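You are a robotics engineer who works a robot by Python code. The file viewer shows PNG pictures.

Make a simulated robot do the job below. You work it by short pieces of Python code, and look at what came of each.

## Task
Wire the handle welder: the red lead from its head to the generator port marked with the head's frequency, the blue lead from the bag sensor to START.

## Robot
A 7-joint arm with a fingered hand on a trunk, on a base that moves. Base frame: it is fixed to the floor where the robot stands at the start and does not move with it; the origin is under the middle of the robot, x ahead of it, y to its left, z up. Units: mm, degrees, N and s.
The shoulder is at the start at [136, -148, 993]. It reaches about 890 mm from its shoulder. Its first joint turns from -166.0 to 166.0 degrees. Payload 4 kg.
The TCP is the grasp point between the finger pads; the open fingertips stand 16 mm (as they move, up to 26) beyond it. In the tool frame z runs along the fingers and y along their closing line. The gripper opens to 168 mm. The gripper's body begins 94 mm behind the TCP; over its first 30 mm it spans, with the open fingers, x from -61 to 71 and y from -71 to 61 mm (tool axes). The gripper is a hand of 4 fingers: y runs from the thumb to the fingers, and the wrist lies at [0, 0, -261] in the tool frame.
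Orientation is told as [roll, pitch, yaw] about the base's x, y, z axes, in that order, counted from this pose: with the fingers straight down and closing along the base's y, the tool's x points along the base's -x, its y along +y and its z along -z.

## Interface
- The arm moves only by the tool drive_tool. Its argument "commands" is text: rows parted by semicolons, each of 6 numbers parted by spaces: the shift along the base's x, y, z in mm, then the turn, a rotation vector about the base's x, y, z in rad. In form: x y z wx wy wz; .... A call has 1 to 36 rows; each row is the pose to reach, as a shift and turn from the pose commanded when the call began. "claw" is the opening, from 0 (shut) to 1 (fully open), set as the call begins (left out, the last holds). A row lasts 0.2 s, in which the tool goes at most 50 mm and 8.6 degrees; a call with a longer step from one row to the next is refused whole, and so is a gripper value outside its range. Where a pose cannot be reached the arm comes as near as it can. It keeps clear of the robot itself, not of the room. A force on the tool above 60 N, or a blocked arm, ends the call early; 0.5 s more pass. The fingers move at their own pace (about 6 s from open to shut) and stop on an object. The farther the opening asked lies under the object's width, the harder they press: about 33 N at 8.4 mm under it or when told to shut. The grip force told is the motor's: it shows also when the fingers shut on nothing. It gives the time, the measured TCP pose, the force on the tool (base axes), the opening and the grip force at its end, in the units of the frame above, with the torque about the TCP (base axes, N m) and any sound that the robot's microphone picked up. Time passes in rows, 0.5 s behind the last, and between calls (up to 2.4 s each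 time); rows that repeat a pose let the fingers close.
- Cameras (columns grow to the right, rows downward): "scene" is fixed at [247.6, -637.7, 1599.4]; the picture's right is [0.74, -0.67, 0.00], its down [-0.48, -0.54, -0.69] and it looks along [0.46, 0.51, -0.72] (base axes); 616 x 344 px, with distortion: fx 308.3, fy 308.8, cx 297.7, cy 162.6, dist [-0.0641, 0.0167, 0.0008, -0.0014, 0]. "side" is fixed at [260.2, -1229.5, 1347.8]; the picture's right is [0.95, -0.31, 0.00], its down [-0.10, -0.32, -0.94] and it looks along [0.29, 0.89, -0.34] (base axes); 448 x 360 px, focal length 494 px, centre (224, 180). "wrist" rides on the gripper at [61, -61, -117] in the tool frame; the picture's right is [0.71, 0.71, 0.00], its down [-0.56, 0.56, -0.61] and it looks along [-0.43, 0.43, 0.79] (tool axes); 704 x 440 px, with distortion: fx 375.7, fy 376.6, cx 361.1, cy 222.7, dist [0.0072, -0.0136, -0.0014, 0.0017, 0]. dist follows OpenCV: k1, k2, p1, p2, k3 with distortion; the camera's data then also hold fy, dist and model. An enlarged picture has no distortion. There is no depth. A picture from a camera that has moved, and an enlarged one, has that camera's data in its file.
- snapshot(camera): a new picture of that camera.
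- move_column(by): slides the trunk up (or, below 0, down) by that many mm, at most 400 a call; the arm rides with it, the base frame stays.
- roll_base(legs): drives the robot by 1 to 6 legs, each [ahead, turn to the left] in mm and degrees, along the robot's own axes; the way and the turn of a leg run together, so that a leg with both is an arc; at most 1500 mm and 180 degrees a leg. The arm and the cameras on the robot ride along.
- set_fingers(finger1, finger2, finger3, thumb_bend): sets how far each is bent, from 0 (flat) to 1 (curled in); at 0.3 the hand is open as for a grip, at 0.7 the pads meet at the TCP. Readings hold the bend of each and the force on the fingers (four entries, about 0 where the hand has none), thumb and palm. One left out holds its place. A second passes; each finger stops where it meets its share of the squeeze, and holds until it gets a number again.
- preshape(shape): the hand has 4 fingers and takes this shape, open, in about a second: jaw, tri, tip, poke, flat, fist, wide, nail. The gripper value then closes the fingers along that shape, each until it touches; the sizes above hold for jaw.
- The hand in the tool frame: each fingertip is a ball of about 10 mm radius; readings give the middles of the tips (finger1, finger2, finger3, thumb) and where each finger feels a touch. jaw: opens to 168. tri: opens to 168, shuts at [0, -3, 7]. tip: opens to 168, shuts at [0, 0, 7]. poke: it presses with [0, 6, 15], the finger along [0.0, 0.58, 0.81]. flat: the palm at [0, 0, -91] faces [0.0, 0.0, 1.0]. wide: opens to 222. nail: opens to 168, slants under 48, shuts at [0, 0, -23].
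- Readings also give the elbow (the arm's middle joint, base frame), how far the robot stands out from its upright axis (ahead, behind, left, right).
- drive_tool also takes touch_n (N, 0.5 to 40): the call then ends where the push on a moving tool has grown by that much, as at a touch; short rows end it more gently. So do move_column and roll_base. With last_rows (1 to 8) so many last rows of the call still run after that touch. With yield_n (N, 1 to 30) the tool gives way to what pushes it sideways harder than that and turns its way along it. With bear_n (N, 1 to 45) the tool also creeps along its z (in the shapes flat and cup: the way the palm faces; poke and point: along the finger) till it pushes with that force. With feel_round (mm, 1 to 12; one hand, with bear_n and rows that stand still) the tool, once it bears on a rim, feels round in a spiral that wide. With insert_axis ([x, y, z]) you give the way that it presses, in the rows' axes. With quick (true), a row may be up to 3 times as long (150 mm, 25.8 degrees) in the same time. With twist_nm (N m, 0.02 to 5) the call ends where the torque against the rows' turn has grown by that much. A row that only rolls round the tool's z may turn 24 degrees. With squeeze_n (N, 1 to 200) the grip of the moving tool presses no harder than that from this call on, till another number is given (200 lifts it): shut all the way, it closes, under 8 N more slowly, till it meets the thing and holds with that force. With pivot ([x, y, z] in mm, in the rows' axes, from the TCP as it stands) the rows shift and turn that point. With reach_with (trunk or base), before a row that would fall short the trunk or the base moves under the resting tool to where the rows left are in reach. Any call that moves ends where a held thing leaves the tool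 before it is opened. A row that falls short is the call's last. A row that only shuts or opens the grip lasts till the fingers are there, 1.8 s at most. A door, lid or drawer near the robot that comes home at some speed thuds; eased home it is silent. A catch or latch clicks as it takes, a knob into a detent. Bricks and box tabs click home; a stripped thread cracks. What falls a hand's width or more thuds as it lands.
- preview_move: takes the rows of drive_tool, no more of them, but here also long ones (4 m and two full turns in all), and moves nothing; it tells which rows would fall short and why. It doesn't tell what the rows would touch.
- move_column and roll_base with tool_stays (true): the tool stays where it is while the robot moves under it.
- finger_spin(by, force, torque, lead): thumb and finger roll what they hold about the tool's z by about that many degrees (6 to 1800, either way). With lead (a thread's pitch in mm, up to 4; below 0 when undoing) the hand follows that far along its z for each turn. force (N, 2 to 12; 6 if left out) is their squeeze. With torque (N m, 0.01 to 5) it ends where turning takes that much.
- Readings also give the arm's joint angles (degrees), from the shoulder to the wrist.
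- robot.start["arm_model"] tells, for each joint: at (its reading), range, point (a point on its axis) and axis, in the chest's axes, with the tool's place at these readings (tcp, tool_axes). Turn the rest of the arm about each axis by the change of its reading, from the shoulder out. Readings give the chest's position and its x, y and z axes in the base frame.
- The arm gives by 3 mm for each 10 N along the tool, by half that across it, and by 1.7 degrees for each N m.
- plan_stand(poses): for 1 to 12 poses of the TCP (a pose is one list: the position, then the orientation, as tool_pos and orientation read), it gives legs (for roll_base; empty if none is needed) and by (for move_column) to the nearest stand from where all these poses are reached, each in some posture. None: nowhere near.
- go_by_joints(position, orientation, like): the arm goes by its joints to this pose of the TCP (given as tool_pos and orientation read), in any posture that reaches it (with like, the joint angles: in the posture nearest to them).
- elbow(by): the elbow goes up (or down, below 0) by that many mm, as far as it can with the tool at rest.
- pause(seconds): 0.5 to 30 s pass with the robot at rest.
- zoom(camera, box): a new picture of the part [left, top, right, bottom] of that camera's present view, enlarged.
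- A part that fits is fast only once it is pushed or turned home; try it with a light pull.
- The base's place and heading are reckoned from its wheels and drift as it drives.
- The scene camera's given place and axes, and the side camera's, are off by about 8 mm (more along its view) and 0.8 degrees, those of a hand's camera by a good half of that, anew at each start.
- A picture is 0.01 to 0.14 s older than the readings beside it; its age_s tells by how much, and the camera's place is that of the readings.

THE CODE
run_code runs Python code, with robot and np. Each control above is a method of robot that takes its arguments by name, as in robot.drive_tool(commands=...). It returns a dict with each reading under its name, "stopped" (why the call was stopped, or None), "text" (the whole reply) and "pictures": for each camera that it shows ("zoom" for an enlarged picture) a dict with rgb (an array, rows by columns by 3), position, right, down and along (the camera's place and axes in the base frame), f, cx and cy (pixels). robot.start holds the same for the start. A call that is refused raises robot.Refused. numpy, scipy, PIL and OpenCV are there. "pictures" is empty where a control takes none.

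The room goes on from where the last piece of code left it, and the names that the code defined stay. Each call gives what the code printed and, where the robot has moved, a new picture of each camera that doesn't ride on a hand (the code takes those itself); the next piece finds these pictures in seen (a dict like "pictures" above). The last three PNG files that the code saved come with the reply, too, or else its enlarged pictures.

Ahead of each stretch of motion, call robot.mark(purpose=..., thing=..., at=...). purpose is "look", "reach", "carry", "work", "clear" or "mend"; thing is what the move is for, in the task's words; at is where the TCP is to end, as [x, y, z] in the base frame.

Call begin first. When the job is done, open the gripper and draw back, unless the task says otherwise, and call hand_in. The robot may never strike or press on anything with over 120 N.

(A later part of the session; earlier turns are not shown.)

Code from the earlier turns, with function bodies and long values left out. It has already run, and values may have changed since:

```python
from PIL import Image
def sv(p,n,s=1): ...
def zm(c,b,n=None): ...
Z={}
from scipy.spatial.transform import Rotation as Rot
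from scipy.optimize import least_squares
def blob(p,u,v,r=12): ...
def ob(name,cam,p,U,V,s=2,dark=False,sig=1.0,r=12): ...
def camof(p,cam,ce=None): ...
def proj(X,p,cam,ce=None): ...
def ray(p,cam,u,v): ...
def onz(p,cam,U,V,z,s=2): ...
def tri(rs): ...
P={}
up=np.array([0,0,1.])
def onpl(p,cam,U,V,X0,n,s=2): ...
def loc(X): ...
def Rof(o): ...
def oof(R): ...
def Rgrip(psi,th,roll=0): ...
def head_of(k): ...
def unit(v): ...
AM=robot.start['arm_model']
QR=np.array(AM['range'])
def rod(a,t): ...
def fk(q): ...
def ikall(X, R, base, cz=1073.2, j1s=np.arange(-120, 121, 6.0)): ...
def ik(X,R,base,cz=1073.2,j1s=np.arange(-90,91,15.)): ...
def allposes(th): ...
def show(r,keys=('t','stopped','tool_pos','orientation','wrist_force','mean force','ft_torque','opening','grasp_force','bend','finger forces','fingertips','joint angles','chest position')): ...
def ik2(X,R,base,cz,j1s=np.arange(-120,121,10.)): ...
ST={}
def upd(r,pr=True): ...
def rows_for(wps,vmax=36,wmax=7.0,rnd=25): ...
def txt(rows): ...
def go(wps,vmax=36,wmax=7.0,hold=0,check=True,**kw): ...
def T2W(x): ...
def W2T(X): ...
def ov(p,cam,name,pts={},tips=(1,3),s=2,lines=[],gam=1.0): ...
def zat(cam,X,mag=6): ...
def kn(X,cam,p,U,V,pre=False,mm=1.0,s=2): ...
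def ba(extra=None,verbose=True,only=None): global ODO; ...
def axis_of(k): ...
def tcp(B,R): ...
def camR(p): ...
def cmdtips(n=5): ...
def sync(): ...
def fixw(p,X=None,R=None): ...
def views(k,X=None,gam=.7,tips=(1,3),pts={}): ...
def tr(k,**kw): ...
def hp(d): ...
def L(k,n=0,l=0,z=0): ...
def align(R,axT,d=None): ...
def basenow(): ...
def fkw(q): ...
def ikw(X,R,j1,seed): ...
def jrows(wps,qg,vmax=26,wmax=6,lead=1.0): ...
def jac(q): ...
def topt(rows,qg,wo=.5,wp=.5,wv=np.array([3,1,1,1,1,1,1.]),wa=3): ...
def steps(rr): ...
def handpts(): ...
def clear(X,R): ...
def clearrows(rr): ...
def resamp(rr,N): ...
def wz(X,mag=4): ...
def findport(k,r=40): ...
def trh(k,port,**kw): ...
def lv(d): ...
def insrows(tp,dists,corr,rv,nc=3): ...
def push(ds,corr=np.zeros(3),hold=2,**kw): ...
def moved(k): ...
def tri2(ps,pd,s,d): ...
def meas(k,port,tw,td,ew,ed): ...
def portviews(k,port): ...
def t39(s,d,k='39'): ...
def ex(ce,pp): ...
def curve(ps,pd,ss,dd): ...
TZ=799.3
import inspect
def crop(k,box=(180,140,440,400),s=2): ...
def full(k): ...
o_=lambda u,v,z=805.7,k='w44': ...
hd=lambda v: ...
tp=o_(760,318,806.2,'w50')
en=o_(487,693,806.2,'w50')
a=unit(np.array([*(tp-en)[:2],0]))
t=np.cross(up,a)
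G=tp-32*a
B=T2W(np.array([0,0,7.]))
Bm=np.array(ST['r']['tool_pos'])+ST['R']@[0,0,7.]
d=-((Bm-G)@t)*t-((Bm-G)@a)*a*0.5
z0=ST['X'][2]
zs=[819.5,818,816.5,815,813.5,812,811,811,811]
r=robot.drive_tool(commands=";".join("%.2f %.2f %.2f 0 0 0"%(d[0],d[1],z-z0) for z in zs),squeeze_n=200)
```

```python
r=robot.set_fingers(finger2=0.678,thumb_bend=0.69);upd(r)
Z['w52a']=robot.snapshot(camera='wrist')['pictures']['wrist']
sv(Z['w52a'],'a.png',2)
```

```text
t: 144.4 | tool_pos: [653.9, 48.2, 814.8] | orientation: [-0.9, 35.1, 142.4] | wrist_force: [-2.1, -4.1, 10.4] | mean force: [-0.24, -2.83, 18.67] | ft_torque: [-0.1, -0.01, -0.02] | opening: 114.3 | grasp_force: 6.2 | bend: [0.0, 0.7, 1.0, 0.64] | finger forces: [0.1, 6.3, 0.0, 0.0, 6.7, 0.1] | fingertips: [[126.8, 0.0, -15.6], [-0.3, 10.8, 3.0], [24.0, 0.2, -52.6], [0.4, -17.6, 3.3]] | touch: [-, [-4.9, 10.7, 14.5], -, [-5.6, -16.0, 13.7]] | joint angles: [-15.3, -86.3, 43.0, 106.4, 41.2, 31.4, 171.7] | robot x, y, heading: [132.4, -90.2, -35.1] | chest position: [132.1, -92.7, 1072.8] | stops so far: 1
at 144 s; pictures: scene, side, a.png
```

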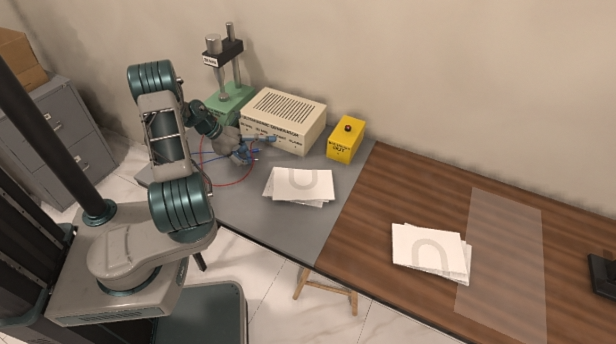

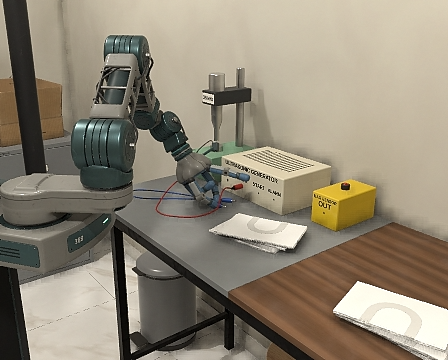

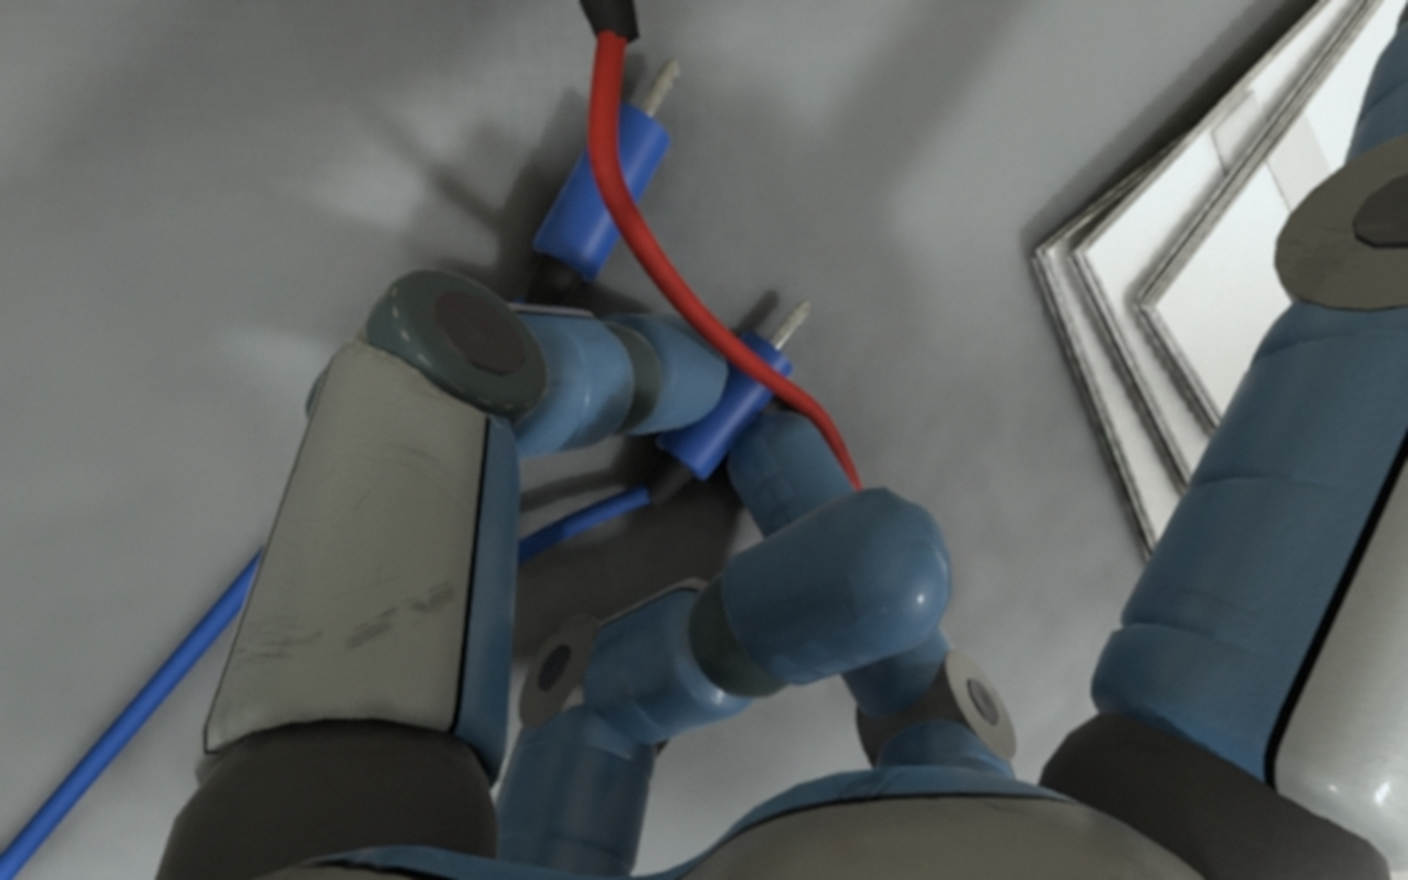

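```python
r=robot.snapshot(camera='wrist');print(r['text'][:900])
views('52',X=G+np.array([0,0,8]))
```

```text
taken
at 144 s; pictures: a.png, b.png, c.png
```

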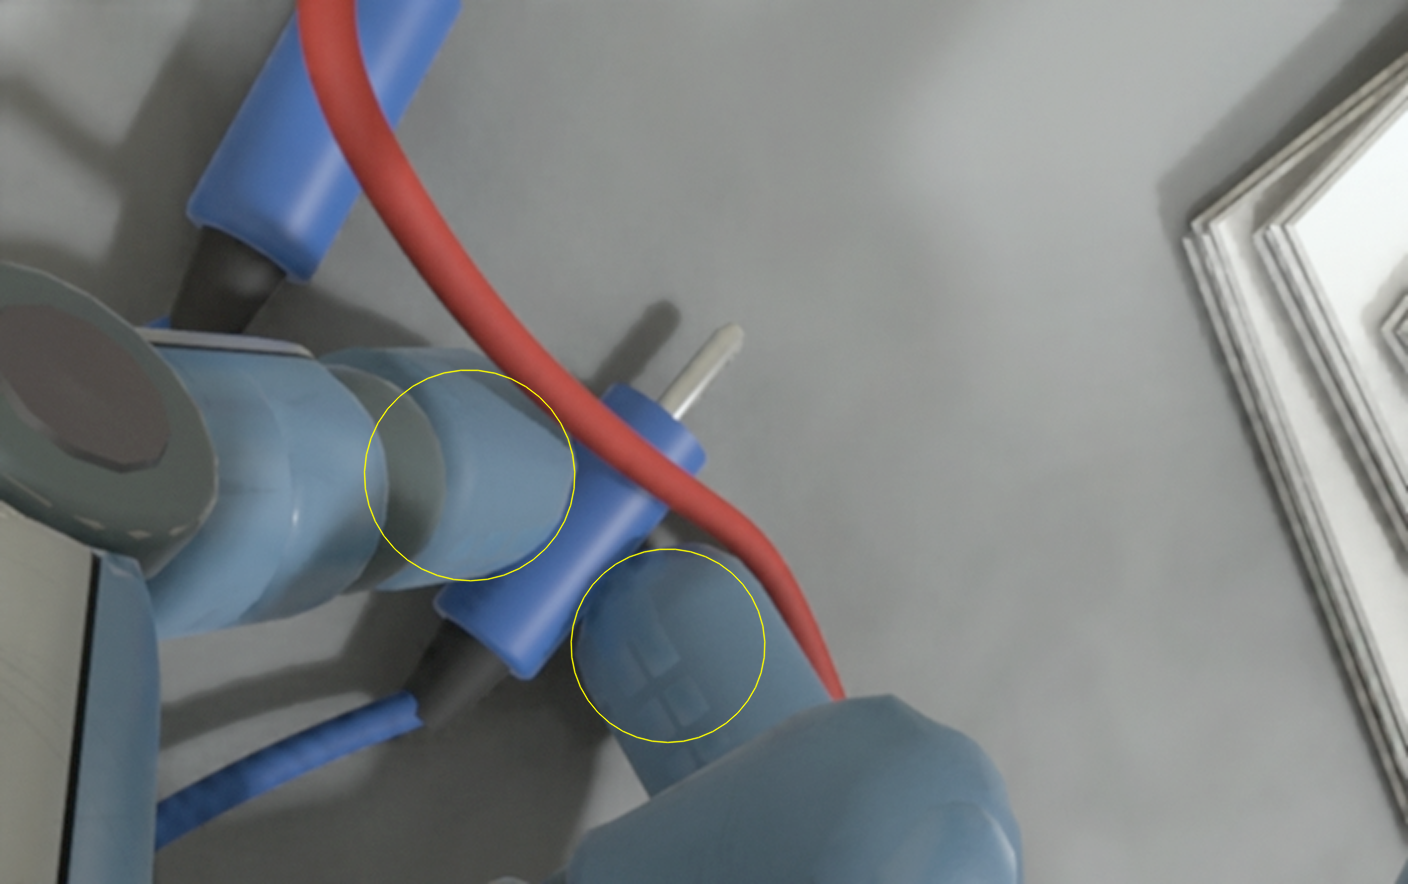

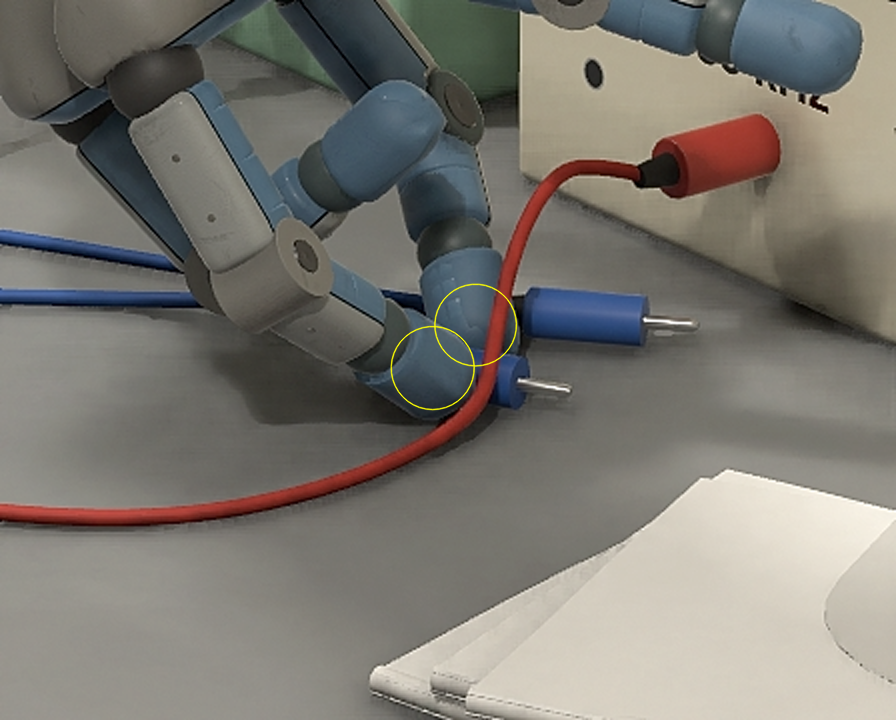

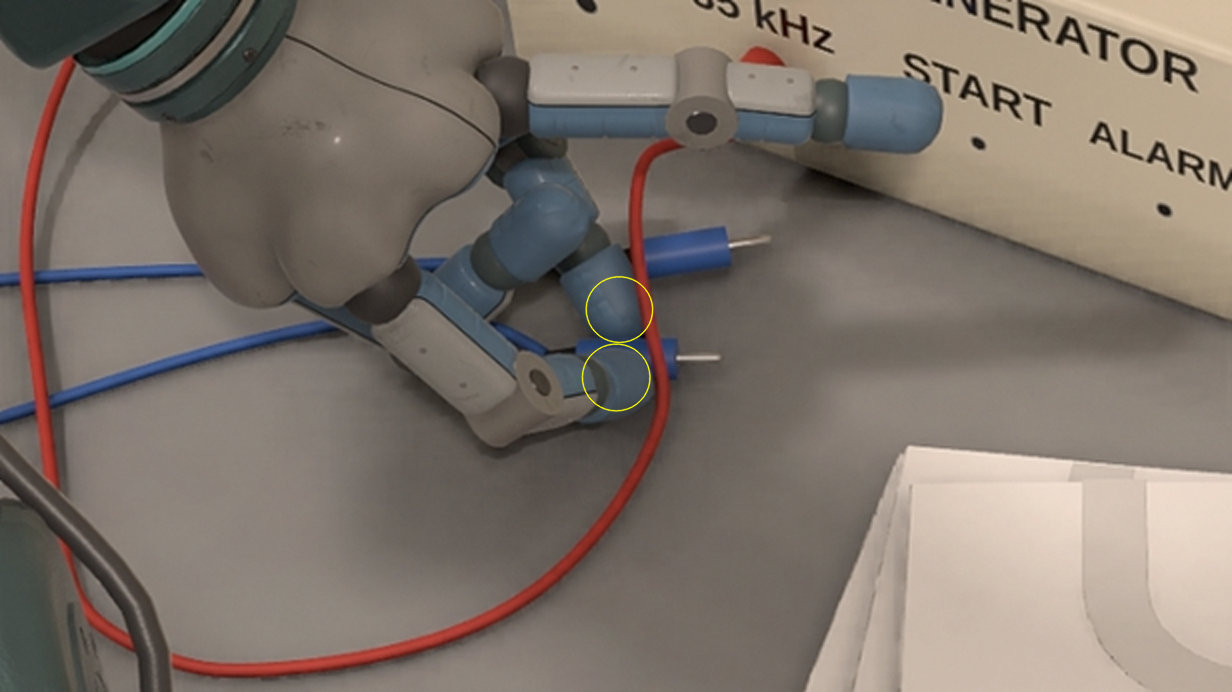

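```python
sync();z0=ST['X'][2];print(z0)
zs=[z for z in [812.5,814,815.5,817,818.5,820,821.5] if z>z0]
r=robot.drive_tool(commands=";".join("0 0 %.2f 0 0 0"%(z-z0) for z in zs));upd(r)
sync();print(ST['X'])
views('53',X=G+np.array([0,0,8]))
```

```text
810.7274178828284
t: 145.7 | tool_pos: [654.4, 53.1, 818.6] | orientation: [-1.2, 34.8, 142.6] | wrist_force: [-1.4, 0.6, 3.0] | ft_torque: [-0.04, 0.02, -0.01] | opening: 113.8 | grasp_force: 3.2 | bend: [0.0, 0.66, 1.0, 0.71] | finger forces: [0.0, 4.8, 0.1, 0.0, 1.5, 0.1] | fingertips: [[126.8, 0.0, -15.6], [-0.5, 18.5, 7.3], [24.0, 0.2, -52.6], [0.0, -7.9, 5.6]] | touch: [-, [-3.6, 15.0, 15.8], -, [-2.2, -0.7, 7.9]] | joint angles: [-15.4, -86.2, 42.4, 106.2, 41.2, 31.6, 171.2] | joints allow a turn about the tool's z of: [0.0, -340.0] | robot x, y, heading: [132.4, -90.2, -35.1] | chest position: [132.4, -93.6, 1073.7] | stops so far: 1 | stopped in row 3: the held thing left the tool; the commanded pose is now the measured one
[654.35  53.19 817.7 ]
at 146 s; pictures: scene, side, a.png, b.png, c.png
```

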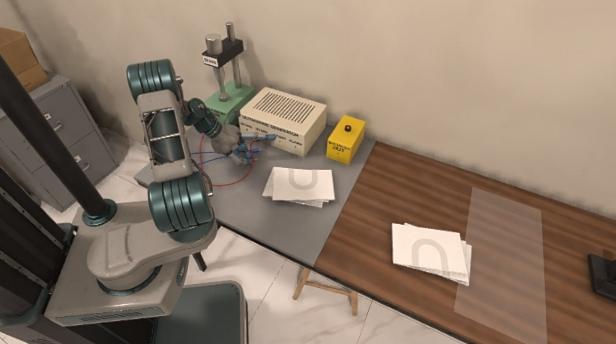

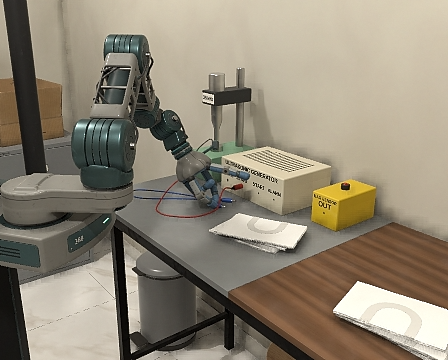

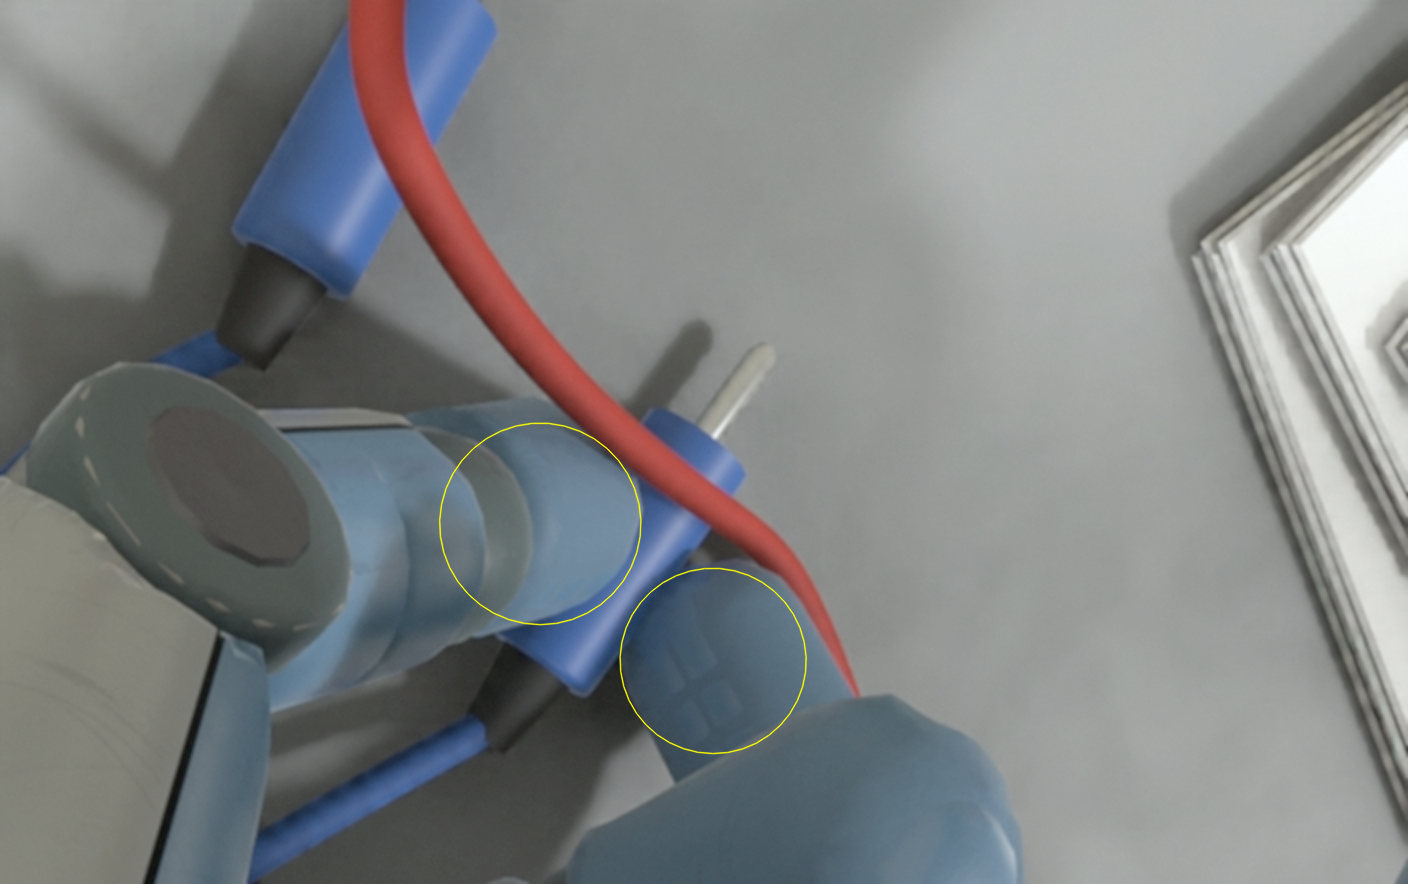

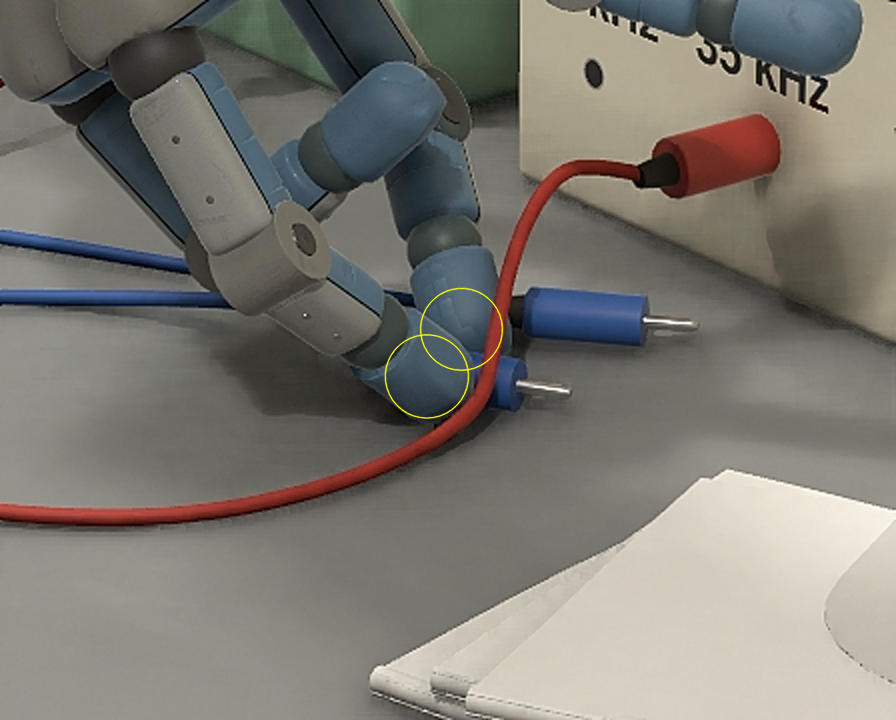

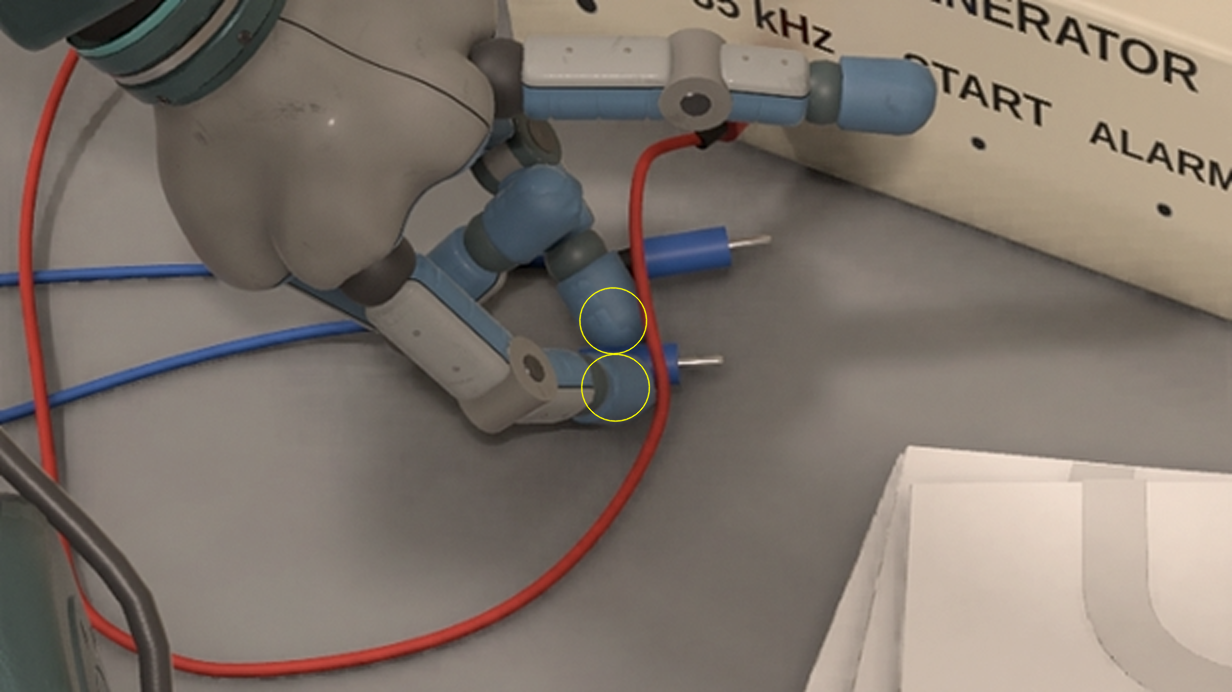

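```python
im=np.vstack([np.hstack([crop(k) for k in ['w8','w9','w10']]),np.hstack([crop(k) for k in ['w11','w12','w13']])])
Image.fromarray(im).save('a.png')
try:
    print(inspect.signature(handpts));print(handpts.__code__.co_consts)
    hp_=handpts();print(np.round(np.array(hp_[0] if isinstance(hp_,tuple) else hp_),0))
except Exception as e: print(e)
x=Image.fromarray(Z['d32']['rgb']).crop((80,100,350,240)).resize((1350,700),Image.LANCZOS);x=np.array(x).astype(float)/255
Image.fromarray((x**0.6*255).astype(np.uint8)).save('b.png')
print(robot.start.keys())
```

```text
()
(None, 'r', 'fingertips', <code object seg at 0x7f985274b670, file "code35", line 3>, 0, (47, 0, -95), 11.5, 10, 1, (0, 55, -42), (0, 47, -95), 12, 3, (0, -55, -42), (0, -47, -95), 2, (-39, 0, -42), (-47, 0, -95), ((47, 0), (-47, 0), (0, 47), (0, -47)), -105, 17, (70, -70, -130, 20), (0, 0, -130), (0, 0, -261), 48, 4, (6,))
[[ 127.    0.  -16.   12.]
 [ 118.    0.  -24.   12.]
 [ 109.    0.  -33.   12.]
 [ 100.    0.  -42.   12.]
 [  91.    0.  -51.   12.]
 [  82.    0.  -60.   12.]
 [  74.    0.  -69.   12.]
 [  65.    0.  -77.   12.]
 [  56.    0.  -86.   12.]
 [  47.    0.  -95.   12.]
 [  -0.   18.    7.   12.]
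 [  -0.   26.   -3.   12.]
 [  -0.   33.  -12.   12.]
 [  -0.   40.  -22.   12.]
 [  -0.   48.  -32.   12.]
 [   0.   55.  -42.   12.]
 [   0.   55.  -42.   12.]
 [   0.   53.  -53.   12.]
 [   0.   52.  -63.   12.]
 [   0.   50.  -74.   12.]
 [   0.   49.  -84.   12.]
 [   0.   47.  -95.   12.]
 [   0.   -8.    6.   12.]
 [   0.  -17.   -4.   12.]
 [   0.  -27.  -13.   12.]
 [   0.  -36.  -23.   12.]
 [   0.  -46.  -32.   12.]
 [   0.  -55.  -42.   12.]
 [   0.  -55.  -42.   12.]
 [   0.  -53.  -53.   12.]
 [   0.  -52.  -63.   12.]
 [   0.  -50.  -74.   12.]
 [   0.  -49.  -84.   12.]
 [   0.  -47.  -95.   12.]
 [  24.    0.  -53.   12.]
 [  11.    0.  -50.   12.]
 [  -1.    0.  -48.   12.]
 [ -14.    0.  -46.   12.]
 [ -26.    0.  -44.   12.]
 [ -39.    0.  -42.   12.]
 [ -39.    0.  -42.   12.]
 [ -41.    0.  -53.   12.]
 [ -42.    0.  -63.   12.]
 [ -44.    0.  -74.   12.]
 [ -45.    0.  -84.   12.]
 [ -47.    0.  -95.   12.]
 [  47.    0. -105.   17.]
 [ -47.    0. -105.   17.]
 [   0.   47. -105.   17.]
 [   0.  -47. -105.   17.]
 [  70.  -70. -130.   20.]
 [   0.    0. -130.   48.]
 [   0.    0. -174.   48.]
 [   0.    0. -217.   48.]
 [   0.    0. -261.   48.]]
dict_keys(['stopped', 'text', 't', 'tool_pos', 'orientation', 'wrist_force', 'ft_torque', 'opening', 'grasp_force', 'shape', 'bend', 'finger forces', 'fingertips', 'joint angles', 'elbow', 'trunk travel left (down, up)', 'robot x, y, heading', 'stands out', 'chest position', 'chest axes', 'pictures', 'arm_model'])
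at 146 s; pictures: a.png, b.png
```

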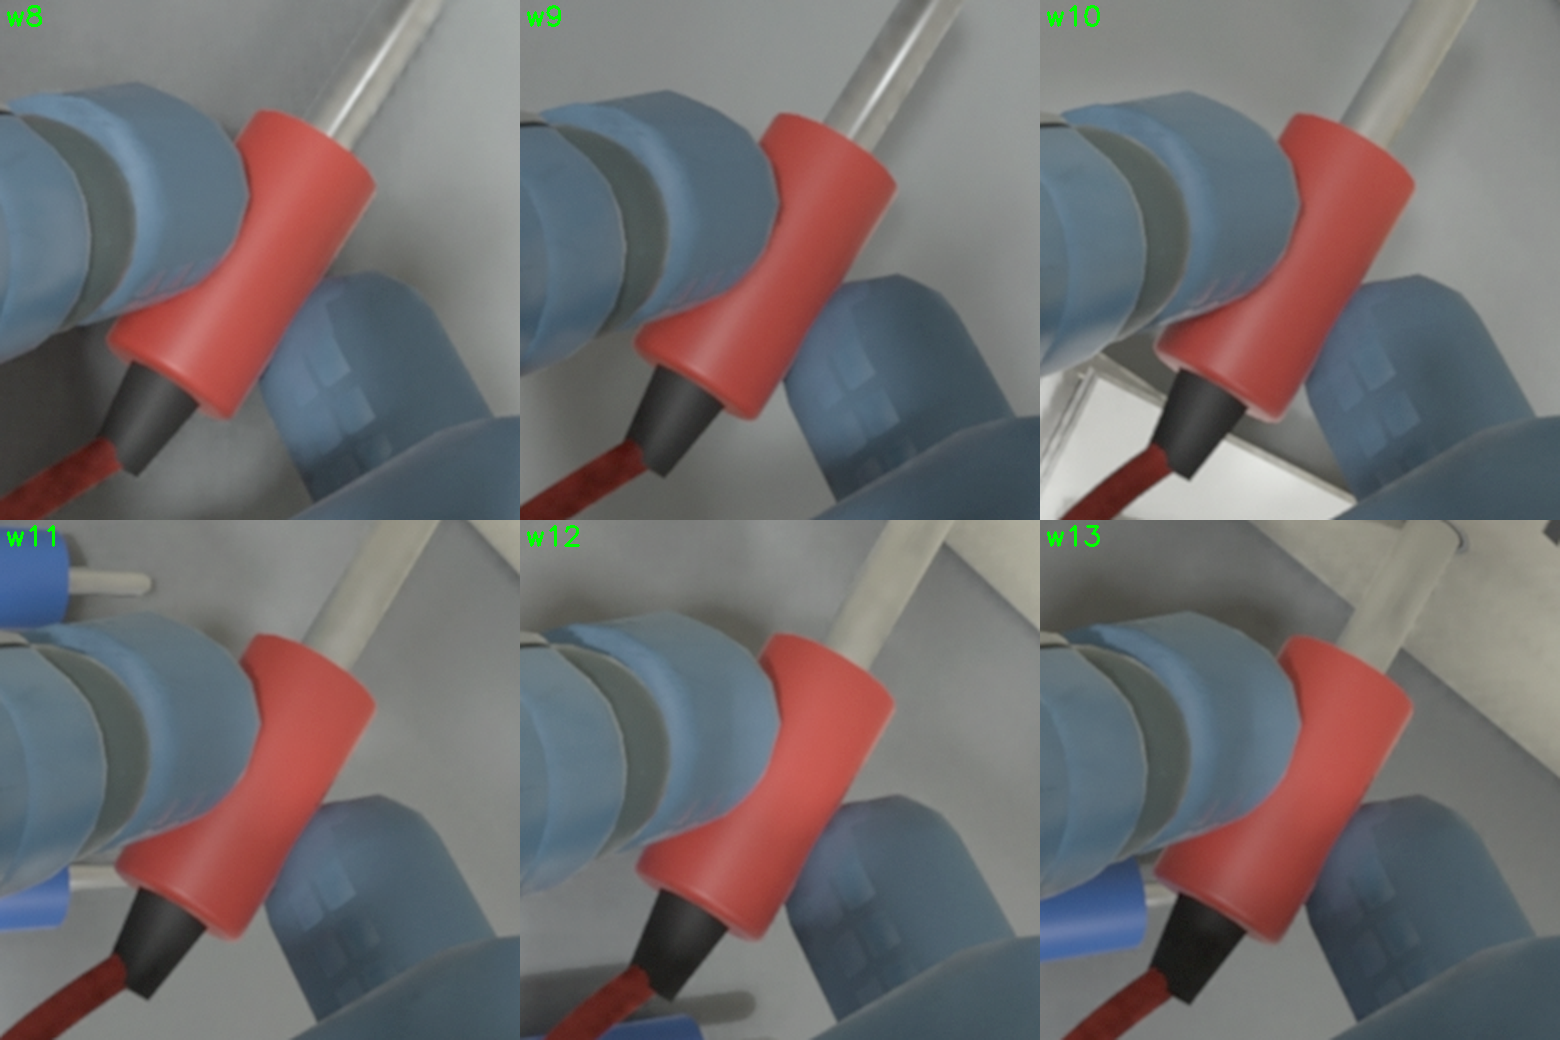

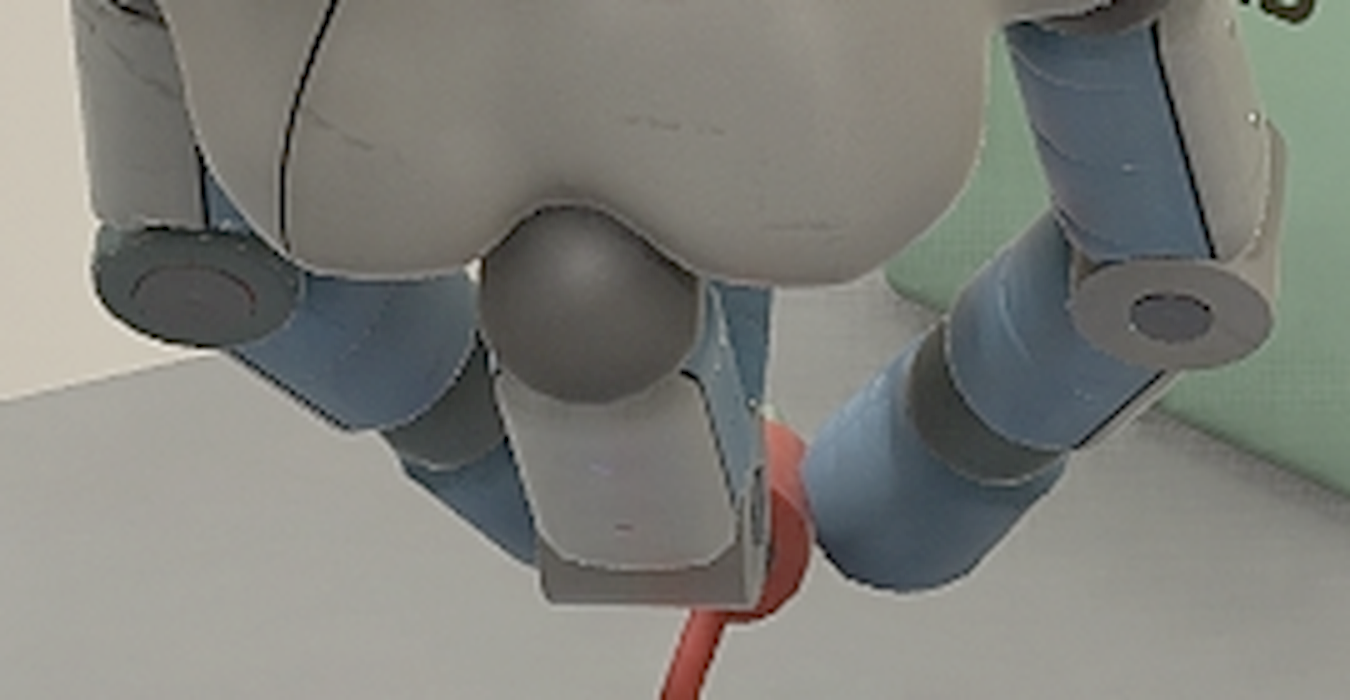

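```python
def dia(k,e1,e2,zax):
    C=np.array(Z[k]['position'],float)
    pl=[]
    for e in (e1,e2):
        p0=onz(Z[k],'wrist',*e[0],zax);p1=onz(Z[k],'wrist',*e[1],zax);p2=onz(Z[k],'wrist',*e[0],zax+50)
        nn=unit(np.cross(p1-p0,p2-p0));pl.append(((p0+p1)/2,nn))
    m=(pl[0][0]+pl[1][0])/2
    return abs((m-pl[0][0])@pl[0][1])+abs((m-pl[1][0])@pl[1][1])
print(dia('w45',[(622,392),(470,578)],[(727,447),(562,650)],806.3))
print(dia('w41',[(733,125),(608,317)],[(828,175),(697,375)],806.3))
print(dia('w8',[(360+250,280+118),(360+108,280+338)],[(360+375,280+190),(360+233,280+412)],807.8))
p=robot.zoom(camera='wrist',box=[300,130,480,260])['pictures']['zoom']
x=np.array(Image.fromarray(p['rgb']).resize((p['rgb'].shape[1]*2,p['rgb'].shape[0]*2),Image.LANCZOS)).astype(float)/255
Image.fromarray((x**0.6*255).astype(np.uint8)).save('a.png')
F1=T2W(np.array([120,0,-20.]))
p=zat('side',F1,8);x=np.array(Image.fromarray(p['rgb']).resize((p['rgb'].shape[1]*2,p['rgb'].shape[0]*2),Image.LANCZOS)).astype(float)/255
Image.fromarray((x**0.7*255).astype(np.uint8)).save('b.png')
p=zat('scene',np.array([640,-20,800.]),2.5);x=np.array(Image.fromarray(p['rgb']).resize((p['rgb'].shape[1]*2,p['rgb'].shape[0]*2),Image.LANCZOS)).astype(float)/255
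Image.fromarray((x**0.8*255).astype(np.uint8)).save('c.png')
```

```text
12.35342088377003
12.28144542316139
15.401768072012729
at 146 s; pictures: a.png, b.png, c.png
```

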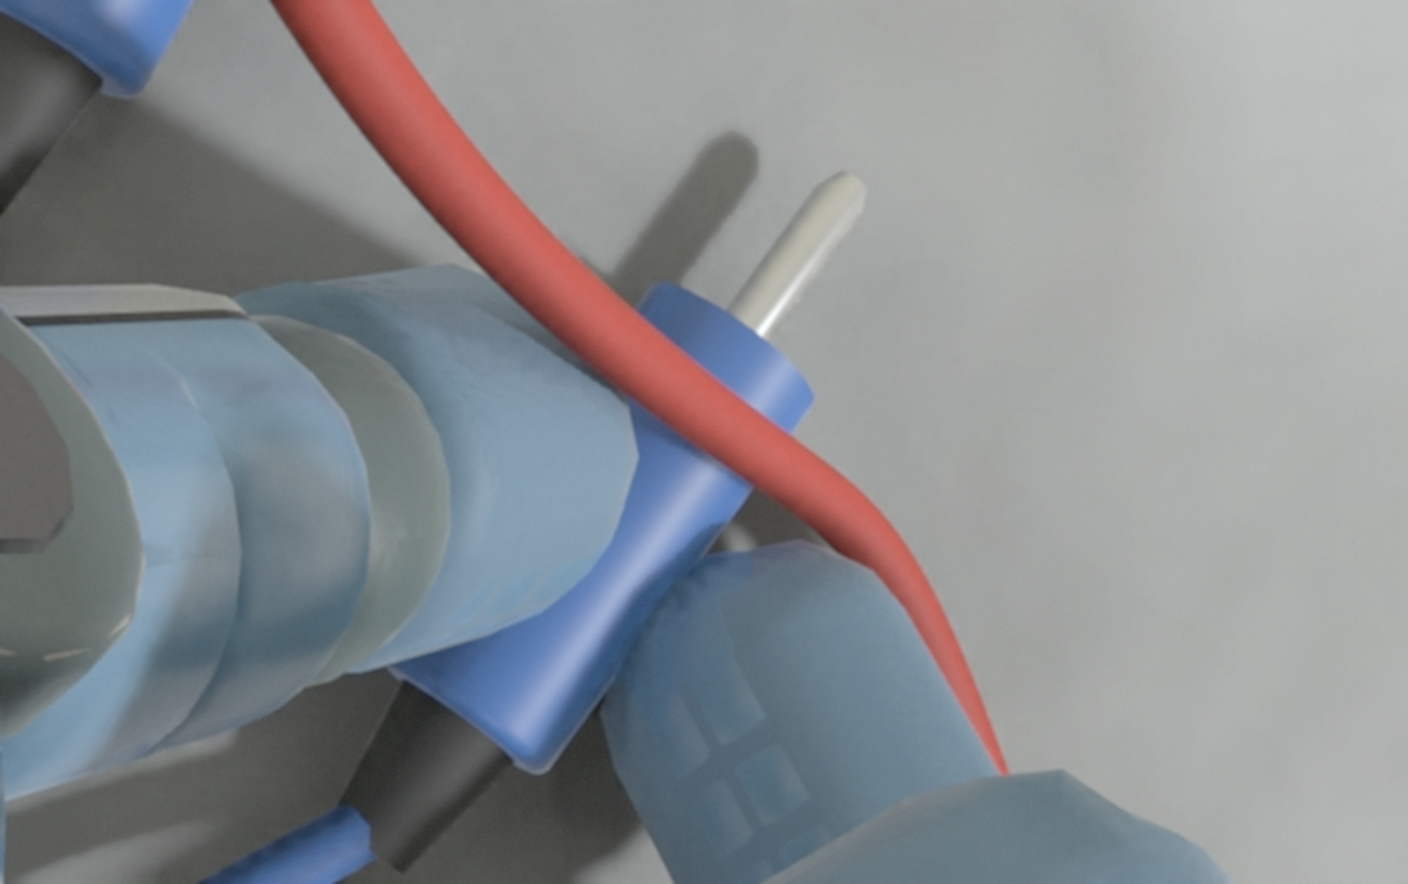

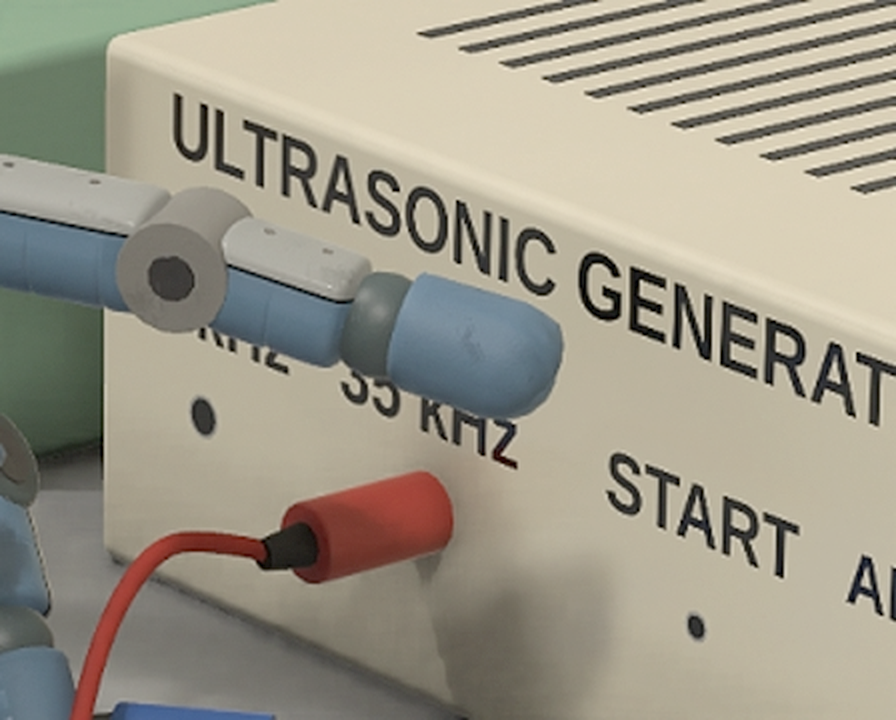

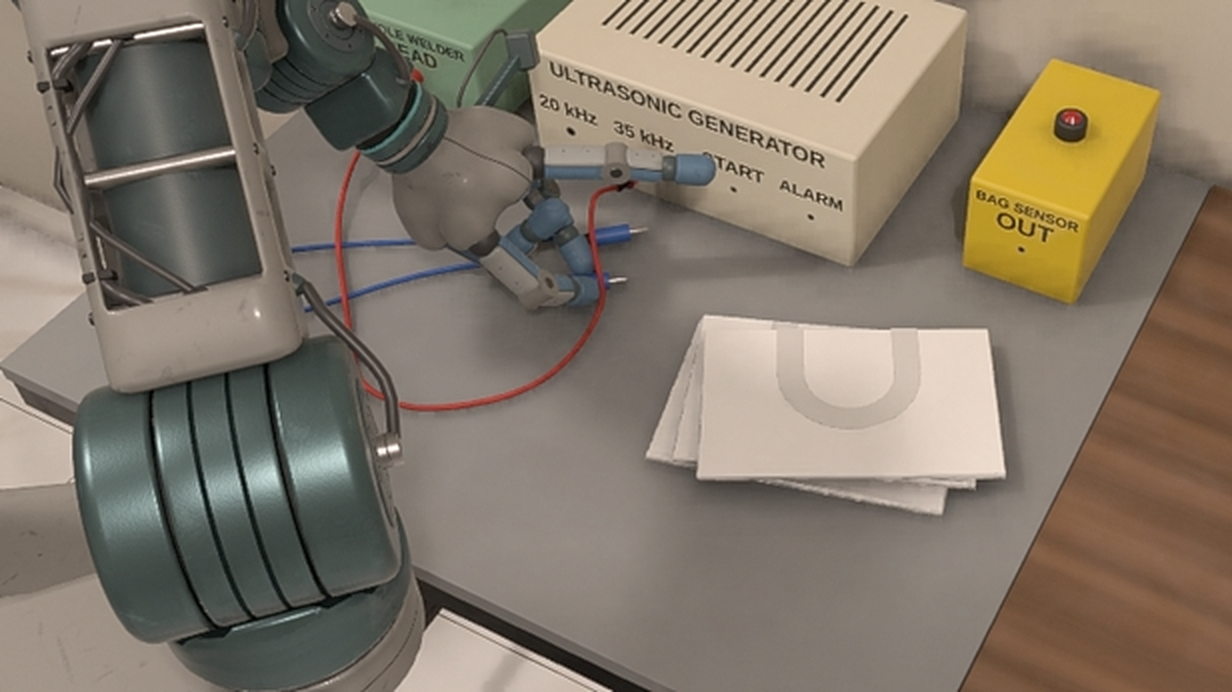

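```python
print(QR)
q=np.array(ST['r']['joint angles'])
Rt=Rgrip(-37,32,25);print('down in tool',Rt.T@[0,0,-1.], 'axis in tool',Rt.T@a)
def sols(X,R,j1s,n=14):
    out=[]
    rng=np.random.default_rng(0)
    for j1 in j1s:
        for k in range(n):
            sd=q.copy()
            if k%2: sd[4]-=180;sd[5]*=-1;sd[6]-=180
            if k>1: sd+=rng.normal(0,35,7)
            sd[0]=j1
            lo=np.array(QR)[:,0];hi=np.array(QR)[:,1]
            sd=np.clip(sd,lo+1,hi-1)
            s=ikw(X,R,j1,sd)
            qq=np.array(s[0] if isinstance(s,tuple) else s)
            p_,R_=fkw(qq)[:2]
            if np.linalg.norm(p_-X)<1.5 and np.linalg.norm(R_-R)<0.02 and not any(np.abs(qq-o).max()<3 for o in out): out.append(qq)
    return out
for ro in (25,):
  for psi in (-37,-20,0,20):
    R=Rgrip(psi,32,ro);X=G+up*10-R@[0,-14,0]
    print(ro,psi)
    for s in sols(X,R,(-60,-16,10),8): print('   ',np.round(s))
```

```text
[[-164.  164.]
 [-135.  135.]
 [ -84.  118.]
 [   2.  147.]
 [ -84.   84.]
 [-115.  115.]
 [-172.  172.]]
down in tool [-0.48  0.42  0.77] axis in tool [0.85 0.   0.53]
25 -37
    [-60. -23.  31. 154.  34. -28. 192.]
    [ -60.    8.   65.  155. -131.  253.   14.]
    [ -60. -352.   65.  515.  589.  253.  374.]
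    [ -60.  372. -192.  238.  -65.  101. -512.]
    [ -60. -179.  -85.  248.  153.  129.  175.]
    [  -60.    12.  1968.  -122. -6545.  -259. -6632.]
    [-16. -87.  36. 134.  37.  -4. 200.]
    [ -16.  -62.  149.  262. -434. -242. -119.]
    [-16. -91. 135. -87. 122.  44.  69.]
    [ -16.  298.  149.  262. -434. -242. -479.]
    [ -16. -249.  -80.  280.  149.  174.  180.]
    [ -16.  116. -170.  133.   53.  234.   39.]
    [ -16.   92.  213.  124. -136.  -29. -137.]
    [  10. -110.   43.  114.   37.    4.  191.]
    [  10.  -97.   70.   90. -149. -175.    1.]
    [  10. -115.  128.  -65. -253.   50.   88.]
    [  10. -293. -138.  456. -126. -402. -840.]
25 -20
    [-60.   3.  27. 157.   7. -43. 142.]
    [ -60.   13.   74.  162. -163.  276.  -34.]
    [-60.  13.  74. 162. 197. -84. 326.]
    [ -60. -171. -198.  517.  727.  -99.  319.]
    [ -60.   13.   74.  162. -883.  276. -754.]
    [ -60. -176.  -42.  233.   -5.   29.  319.]
    [  -60.  -536.  1758.  -127. -6845.    29. -5801.]
    [-16. -77.  32. 142.  29. -23. 180.]
    [ -16.  -60.   65.  137. -151. -125.   -3.]
    [-16. -84. 140. -99. 123.  54.  46.]
    [ -16.  -84.  140.  261. -597.   54. -314.]
    [ -16.  124. -179.  142.   43.  249.   11.]
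    [ -16.  118.  279.  268. -201.  152. -196.]
    [  10. -103.   38.  125.   27.  -12.  174.]
    [  10.  -91.   67.  106. -158. -153.  -12.]
    [  10. -103.   38.  125. -333.  -12. -186.]
    [  10.   95.  197.  123. -307. -111. -336.]
25 0
    [ -60.    8.   66.  154.  135. -106.  254.]
    [ -60.   37.   31.  513. -392. -390. -285.]
    [ -60. -165.  -85.  249.  205. -231.   93.]
    [ -60. -145.  -46.  237.   28.   17.  265.]
    [ -60.  190.  170.  153.  -39.  251. -101.]
    [  -60.   195.  1715.  -111. -5915.  -231. -6027.]
    [-16. -54.  29. 146.   0. -35. 132.]
    [ -16.  -54.   68.  142. -179. -111.  -48.]
    [-16. -56. 132. -97. 173.  75. -40.]
    [ -16.  -53.  171.  244. -362. -275. -227.]
    [ -16. -234.  -45.  244.   -0.   20.  312.]
    [ -16.  -54.   29.  146.    0.  -35. -228.]
    [ -16.  126.  277.  263. -180.  140. -228.]
    [ 10. -87.  35. 130.   5. -24. 139.]
    [  10.  -85.   67.  113. -176. -140.  -42.]
    [  10.  -71. -213.  266.  -68.   84.  193.]
    [  10.   98.  188.  130. -347.  -98. -393.]
25 20
    [ -60.   23.   63.  137.  139. -141.  238.]
    [ -60.   46.   34.  502. -399. -366. -305.]
    [ -60. -134.  -50.  249.   38.   -6.  244.]
    [ -60. -155.  -80.  266.  213. -197.   74.]
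    [  -60.    17.   517.   251. -1011.  -240. -1054.]
    [  -60.    17.  1597.  -109. -5331.  -240. -5374.]
    [-16. -31.  32. 141. -28. -23.  85.]
    [ -16.  -48.   65.  135. -207. -127.  -91.]
    [ -16.  -24.  139.  -98.  239.   56. -144.]
    [ -16.  -31.   32.  141. -388.  -23. -275.]
    [ -16.  -24. -221.  262. -121.   56.  216.]
    [ -16.  128.  182.  141.  -43. -110. -106.]
    [ 10. -69.  37. 126. -20. -18. 101.]
    [  10.  -78.   68.  108. -196. -148.  -74.]
    [  10.  -60. -222.  277.  -97.   66.  197.]
    [  10.  -69.   37.  486. -380. -378. -259.]
at 146 s; pictures: none, as the robot has not moved
```

```python
lo=np.array(QR)[:,0].copy();hi=np.array(QR)[:,1].copy()
def ikb(X,R,seed,j1=None,w=0.02):
    def f(qq):
        p_,R_=fkw(qq)[:2]
        reg=w*(qq-seed)
        if j1 is not None: reg[0]=1.0*(qq[0]-j1)
        return np.r_[p_-X,300*Rot.from_matrix(R_@R.T).as_rotvec(),reg]
    s=least_squares(f,np.clip(seed,lo+.1,hi-.1),bounds=(lo,hi),max_nfev=60)
    return s.x,np.linalg.norm(s.fun[:6])
bx,by,bh=ST['r']['robot x, y, heading']
def eqv(X,R,b,dz=0):
    Rz=Rot.from_euler('z',bh-b[2],degrees=True).as_matrix()
    return Rz@(X-np.array([b[0],b[1],dz]))+np.array([bx,by,0]),Rz@R
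PT=np.array([0,-14,0.])
G1=P['b1ew']+21*axis_of('b1');G1[2]=TZ
def pose(C,psi,th,ro):
    R=Rgrip(psi,th,ro);return C-R@PT,R
TG=dict(b2=pose(G+10*up,-37,32,25),b1=pose(G1+10*up,-31,33,25),out=pose(L('out',-25,0,3),20,32,15),start=pose(L('start',-25,0,3),20,33,0))
print(AM if len(str(AM))<2500 else str(AM)[:2500])
hv=np.array([np.cos(np.radians(bh)),np.sin(np.radians(bh))])
for back,turn in [(0,0),(0,20),(0,40),(0,-25),(100,0),(160,0),(160,20),(160,35),(160,55),(230,35),(230,55)]:
    b=(bx-back*hv[0],by-back*hv[1],bh+turn)
    print(back,turn,np.round(b))
    for k,(X,R) in TG.items():
        s,e=ikb(*eqv(X,R,b),q)
        print('    ',k,np.round(s),round(e,1))
```

```text
{'at': [62.93, -28.12, -12.06, 93.22, -0.03, 98.84, -124.79], 'range': [[-164.0, 164.0], [-135.0, 135.0], [-84.0, 118.0], [2.0, 147.0], [-84.0, 84.0], [-115.0, 115.0], [-172.0, 172.0]], 'point': [[60.0, 0.0, -159.7], [135.6, -147.8, -79.7], [135.6, -147.8, 0.1], [119.4, -136.5, 264.1], [286.5, -252.7, 332.1], [347.3, -294.9, 343.6], [347.3, -294.9, 273.6]], 'axis': [[0.0, 0.0, -1.0], [0.0, 0.0, -1.0], [0.5709, 0.821, 0.0], [0.5709, 0.821, 0.0], [0.1262, -0.0878, -0.9881], [0.5705, 0.8213, -0.0001], [0.0, -0.0002, -1.0]], 'slides': [False, False, False, False, False, False, False], 'tcp': [347.3, -295.0, 82.8], 'tool_axes': [[-1.0, -0.0001, 0.0], [-0.0001, 1.0, -0.0002], [0.0, -0.0002, -1.0]]}
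0 0 [132. -90. -35.]
     b2 [  45. -135.   55.   85.   33.   15.  172.] 12.9
     b1 [  29. -121.   54.   90.   32.    9.  172.] 0.0
     out [ 21. -49.  57.  69. -29.  26.  87.] 0.0
     start [ 11. -79.  36. 107.   7.   5. 100.] 0.0
0 20 [132. -90. -15.]
     b2 [  67. -135.   52.   91.   31.   12.  172.] 17.5
     b1 [  54. -124.   52.   93.   32.    7.  172.] 0.0
     out [ 40. -45.  55.  74. -30.  25.  84.] 0.0
     start [ 28. -74.  32. 114.   6.   2.  98.] 0.0
0 40 [132. -90.   5.]
     b2 [  89. -135.   49.   96.   30.    8.  172.] 16.0
     b1 [  75. -124.   50.   98.   31.    4.  172.] 0.0
     out [ 57. -39.  54.  76. -32.  25.  81.] 0.0
     start [ 46. -68.  29. 119.   4.  -1.  96.] 0.0
0 -25 [132. -90. -60.]
     b2 [  19. -135.   59.   78.   35.   17.  172.] 0.1
     b1 [  -4. -113.   54.   88.   33.   10.  172.] 0.0
     out [ -6. -49.  61.  61. -29.  29.  90.] 0.0
     start [-11. -83.  42.  96.   7.  10. 100.] 0.0
100 0 [ 51. -33. -35.]
     b2 [  23. -105.   48.  101.   29.    2.  172.] 0.0
     b1 [  4. -83.  45. 108.  26.  -5. 167.] 0.0
     out [-12.  -0.  79.  26. -49.  46.  96.] 1.0
     start [ 13. -67.  45.  90.  -0.  13.  89.] 0.0
160 0 [  1.   2. -35.]
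     b2 [  8. -80.  44. 109.  24.  -5. 166.] 0.0
     b1 [  6. -75.  48. 100.  20.  -4. 157.] 0.0
     out [-13.   1.  82.  23. -44.  44.  93.] 41.7
     start [ 11. -58.  51.  78.  -4.  19.  85.] 0.0
160 20 [  1.   2. -15.]
     b2 [ 25. -75.  41. 117.  23. -10. 167.] 0.0
     b1 [ 23. -70.  45. 108.  19.  -8. 157.] 0.0
     out [  9.   1.  81.  23. -45.  45.  92.] 40.4
     start [ 30. -55.  48.  84.  -6.  16.  83.] 0.0
160 35 [ 1.  2. -0.]
     b2 [ 37. -69.  39. 121.  22. -13. 165.] 0.0
     b1 [ 36. -66.  43. 112.  18. -11. 156.] 0.0
     out [ 25.   1.  81.  23. -46.  45.  91.] 43.2
     start [ 44. -51.  46.  87.  -7.  14.  81.] 0.0
160 55 [ 1.  2. 20.]
     b2 [ 54. -62.  37. 125.  20. -17. 162.] 0.0
     b1 [ 53. -58.  41. 116.  15. -14. 152.] 0.0
     out [ 46.   1.  81.  23. -45.  44.  90.] 51.4
     start [ 61. -45.  45.  89.  -9.  14.  78.] 0.0
230 35 [-56.  42.  -0.]
     b2 [ 40. -61.  43. 109.  15. -10. 153.] 0.0
     b1 [ 38. -58.  48. 100.  11.  -7. 145.] 0.0
     out [ 25.   1.  83.  21. -39.  42.  88.] 92.6
     start [ 39. -40.  56.  69. -12.  24.  78.] 0.0
230 55 [-56.  42.  20.]
     b2 [ 57. -54.  42. 112.  13. -12. 149.] 0.0
     b1 [ 55. -51.  46. 103.   9.  -9. 142.] 0.0
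     out [ 46.   1.  83.  21. -39.  41.  86.] 101.1
     start [ 57. -34.  55.  70. -14.  24.  76.] 0.0
at 146 s; pictures: none, as the robot has not moved
```

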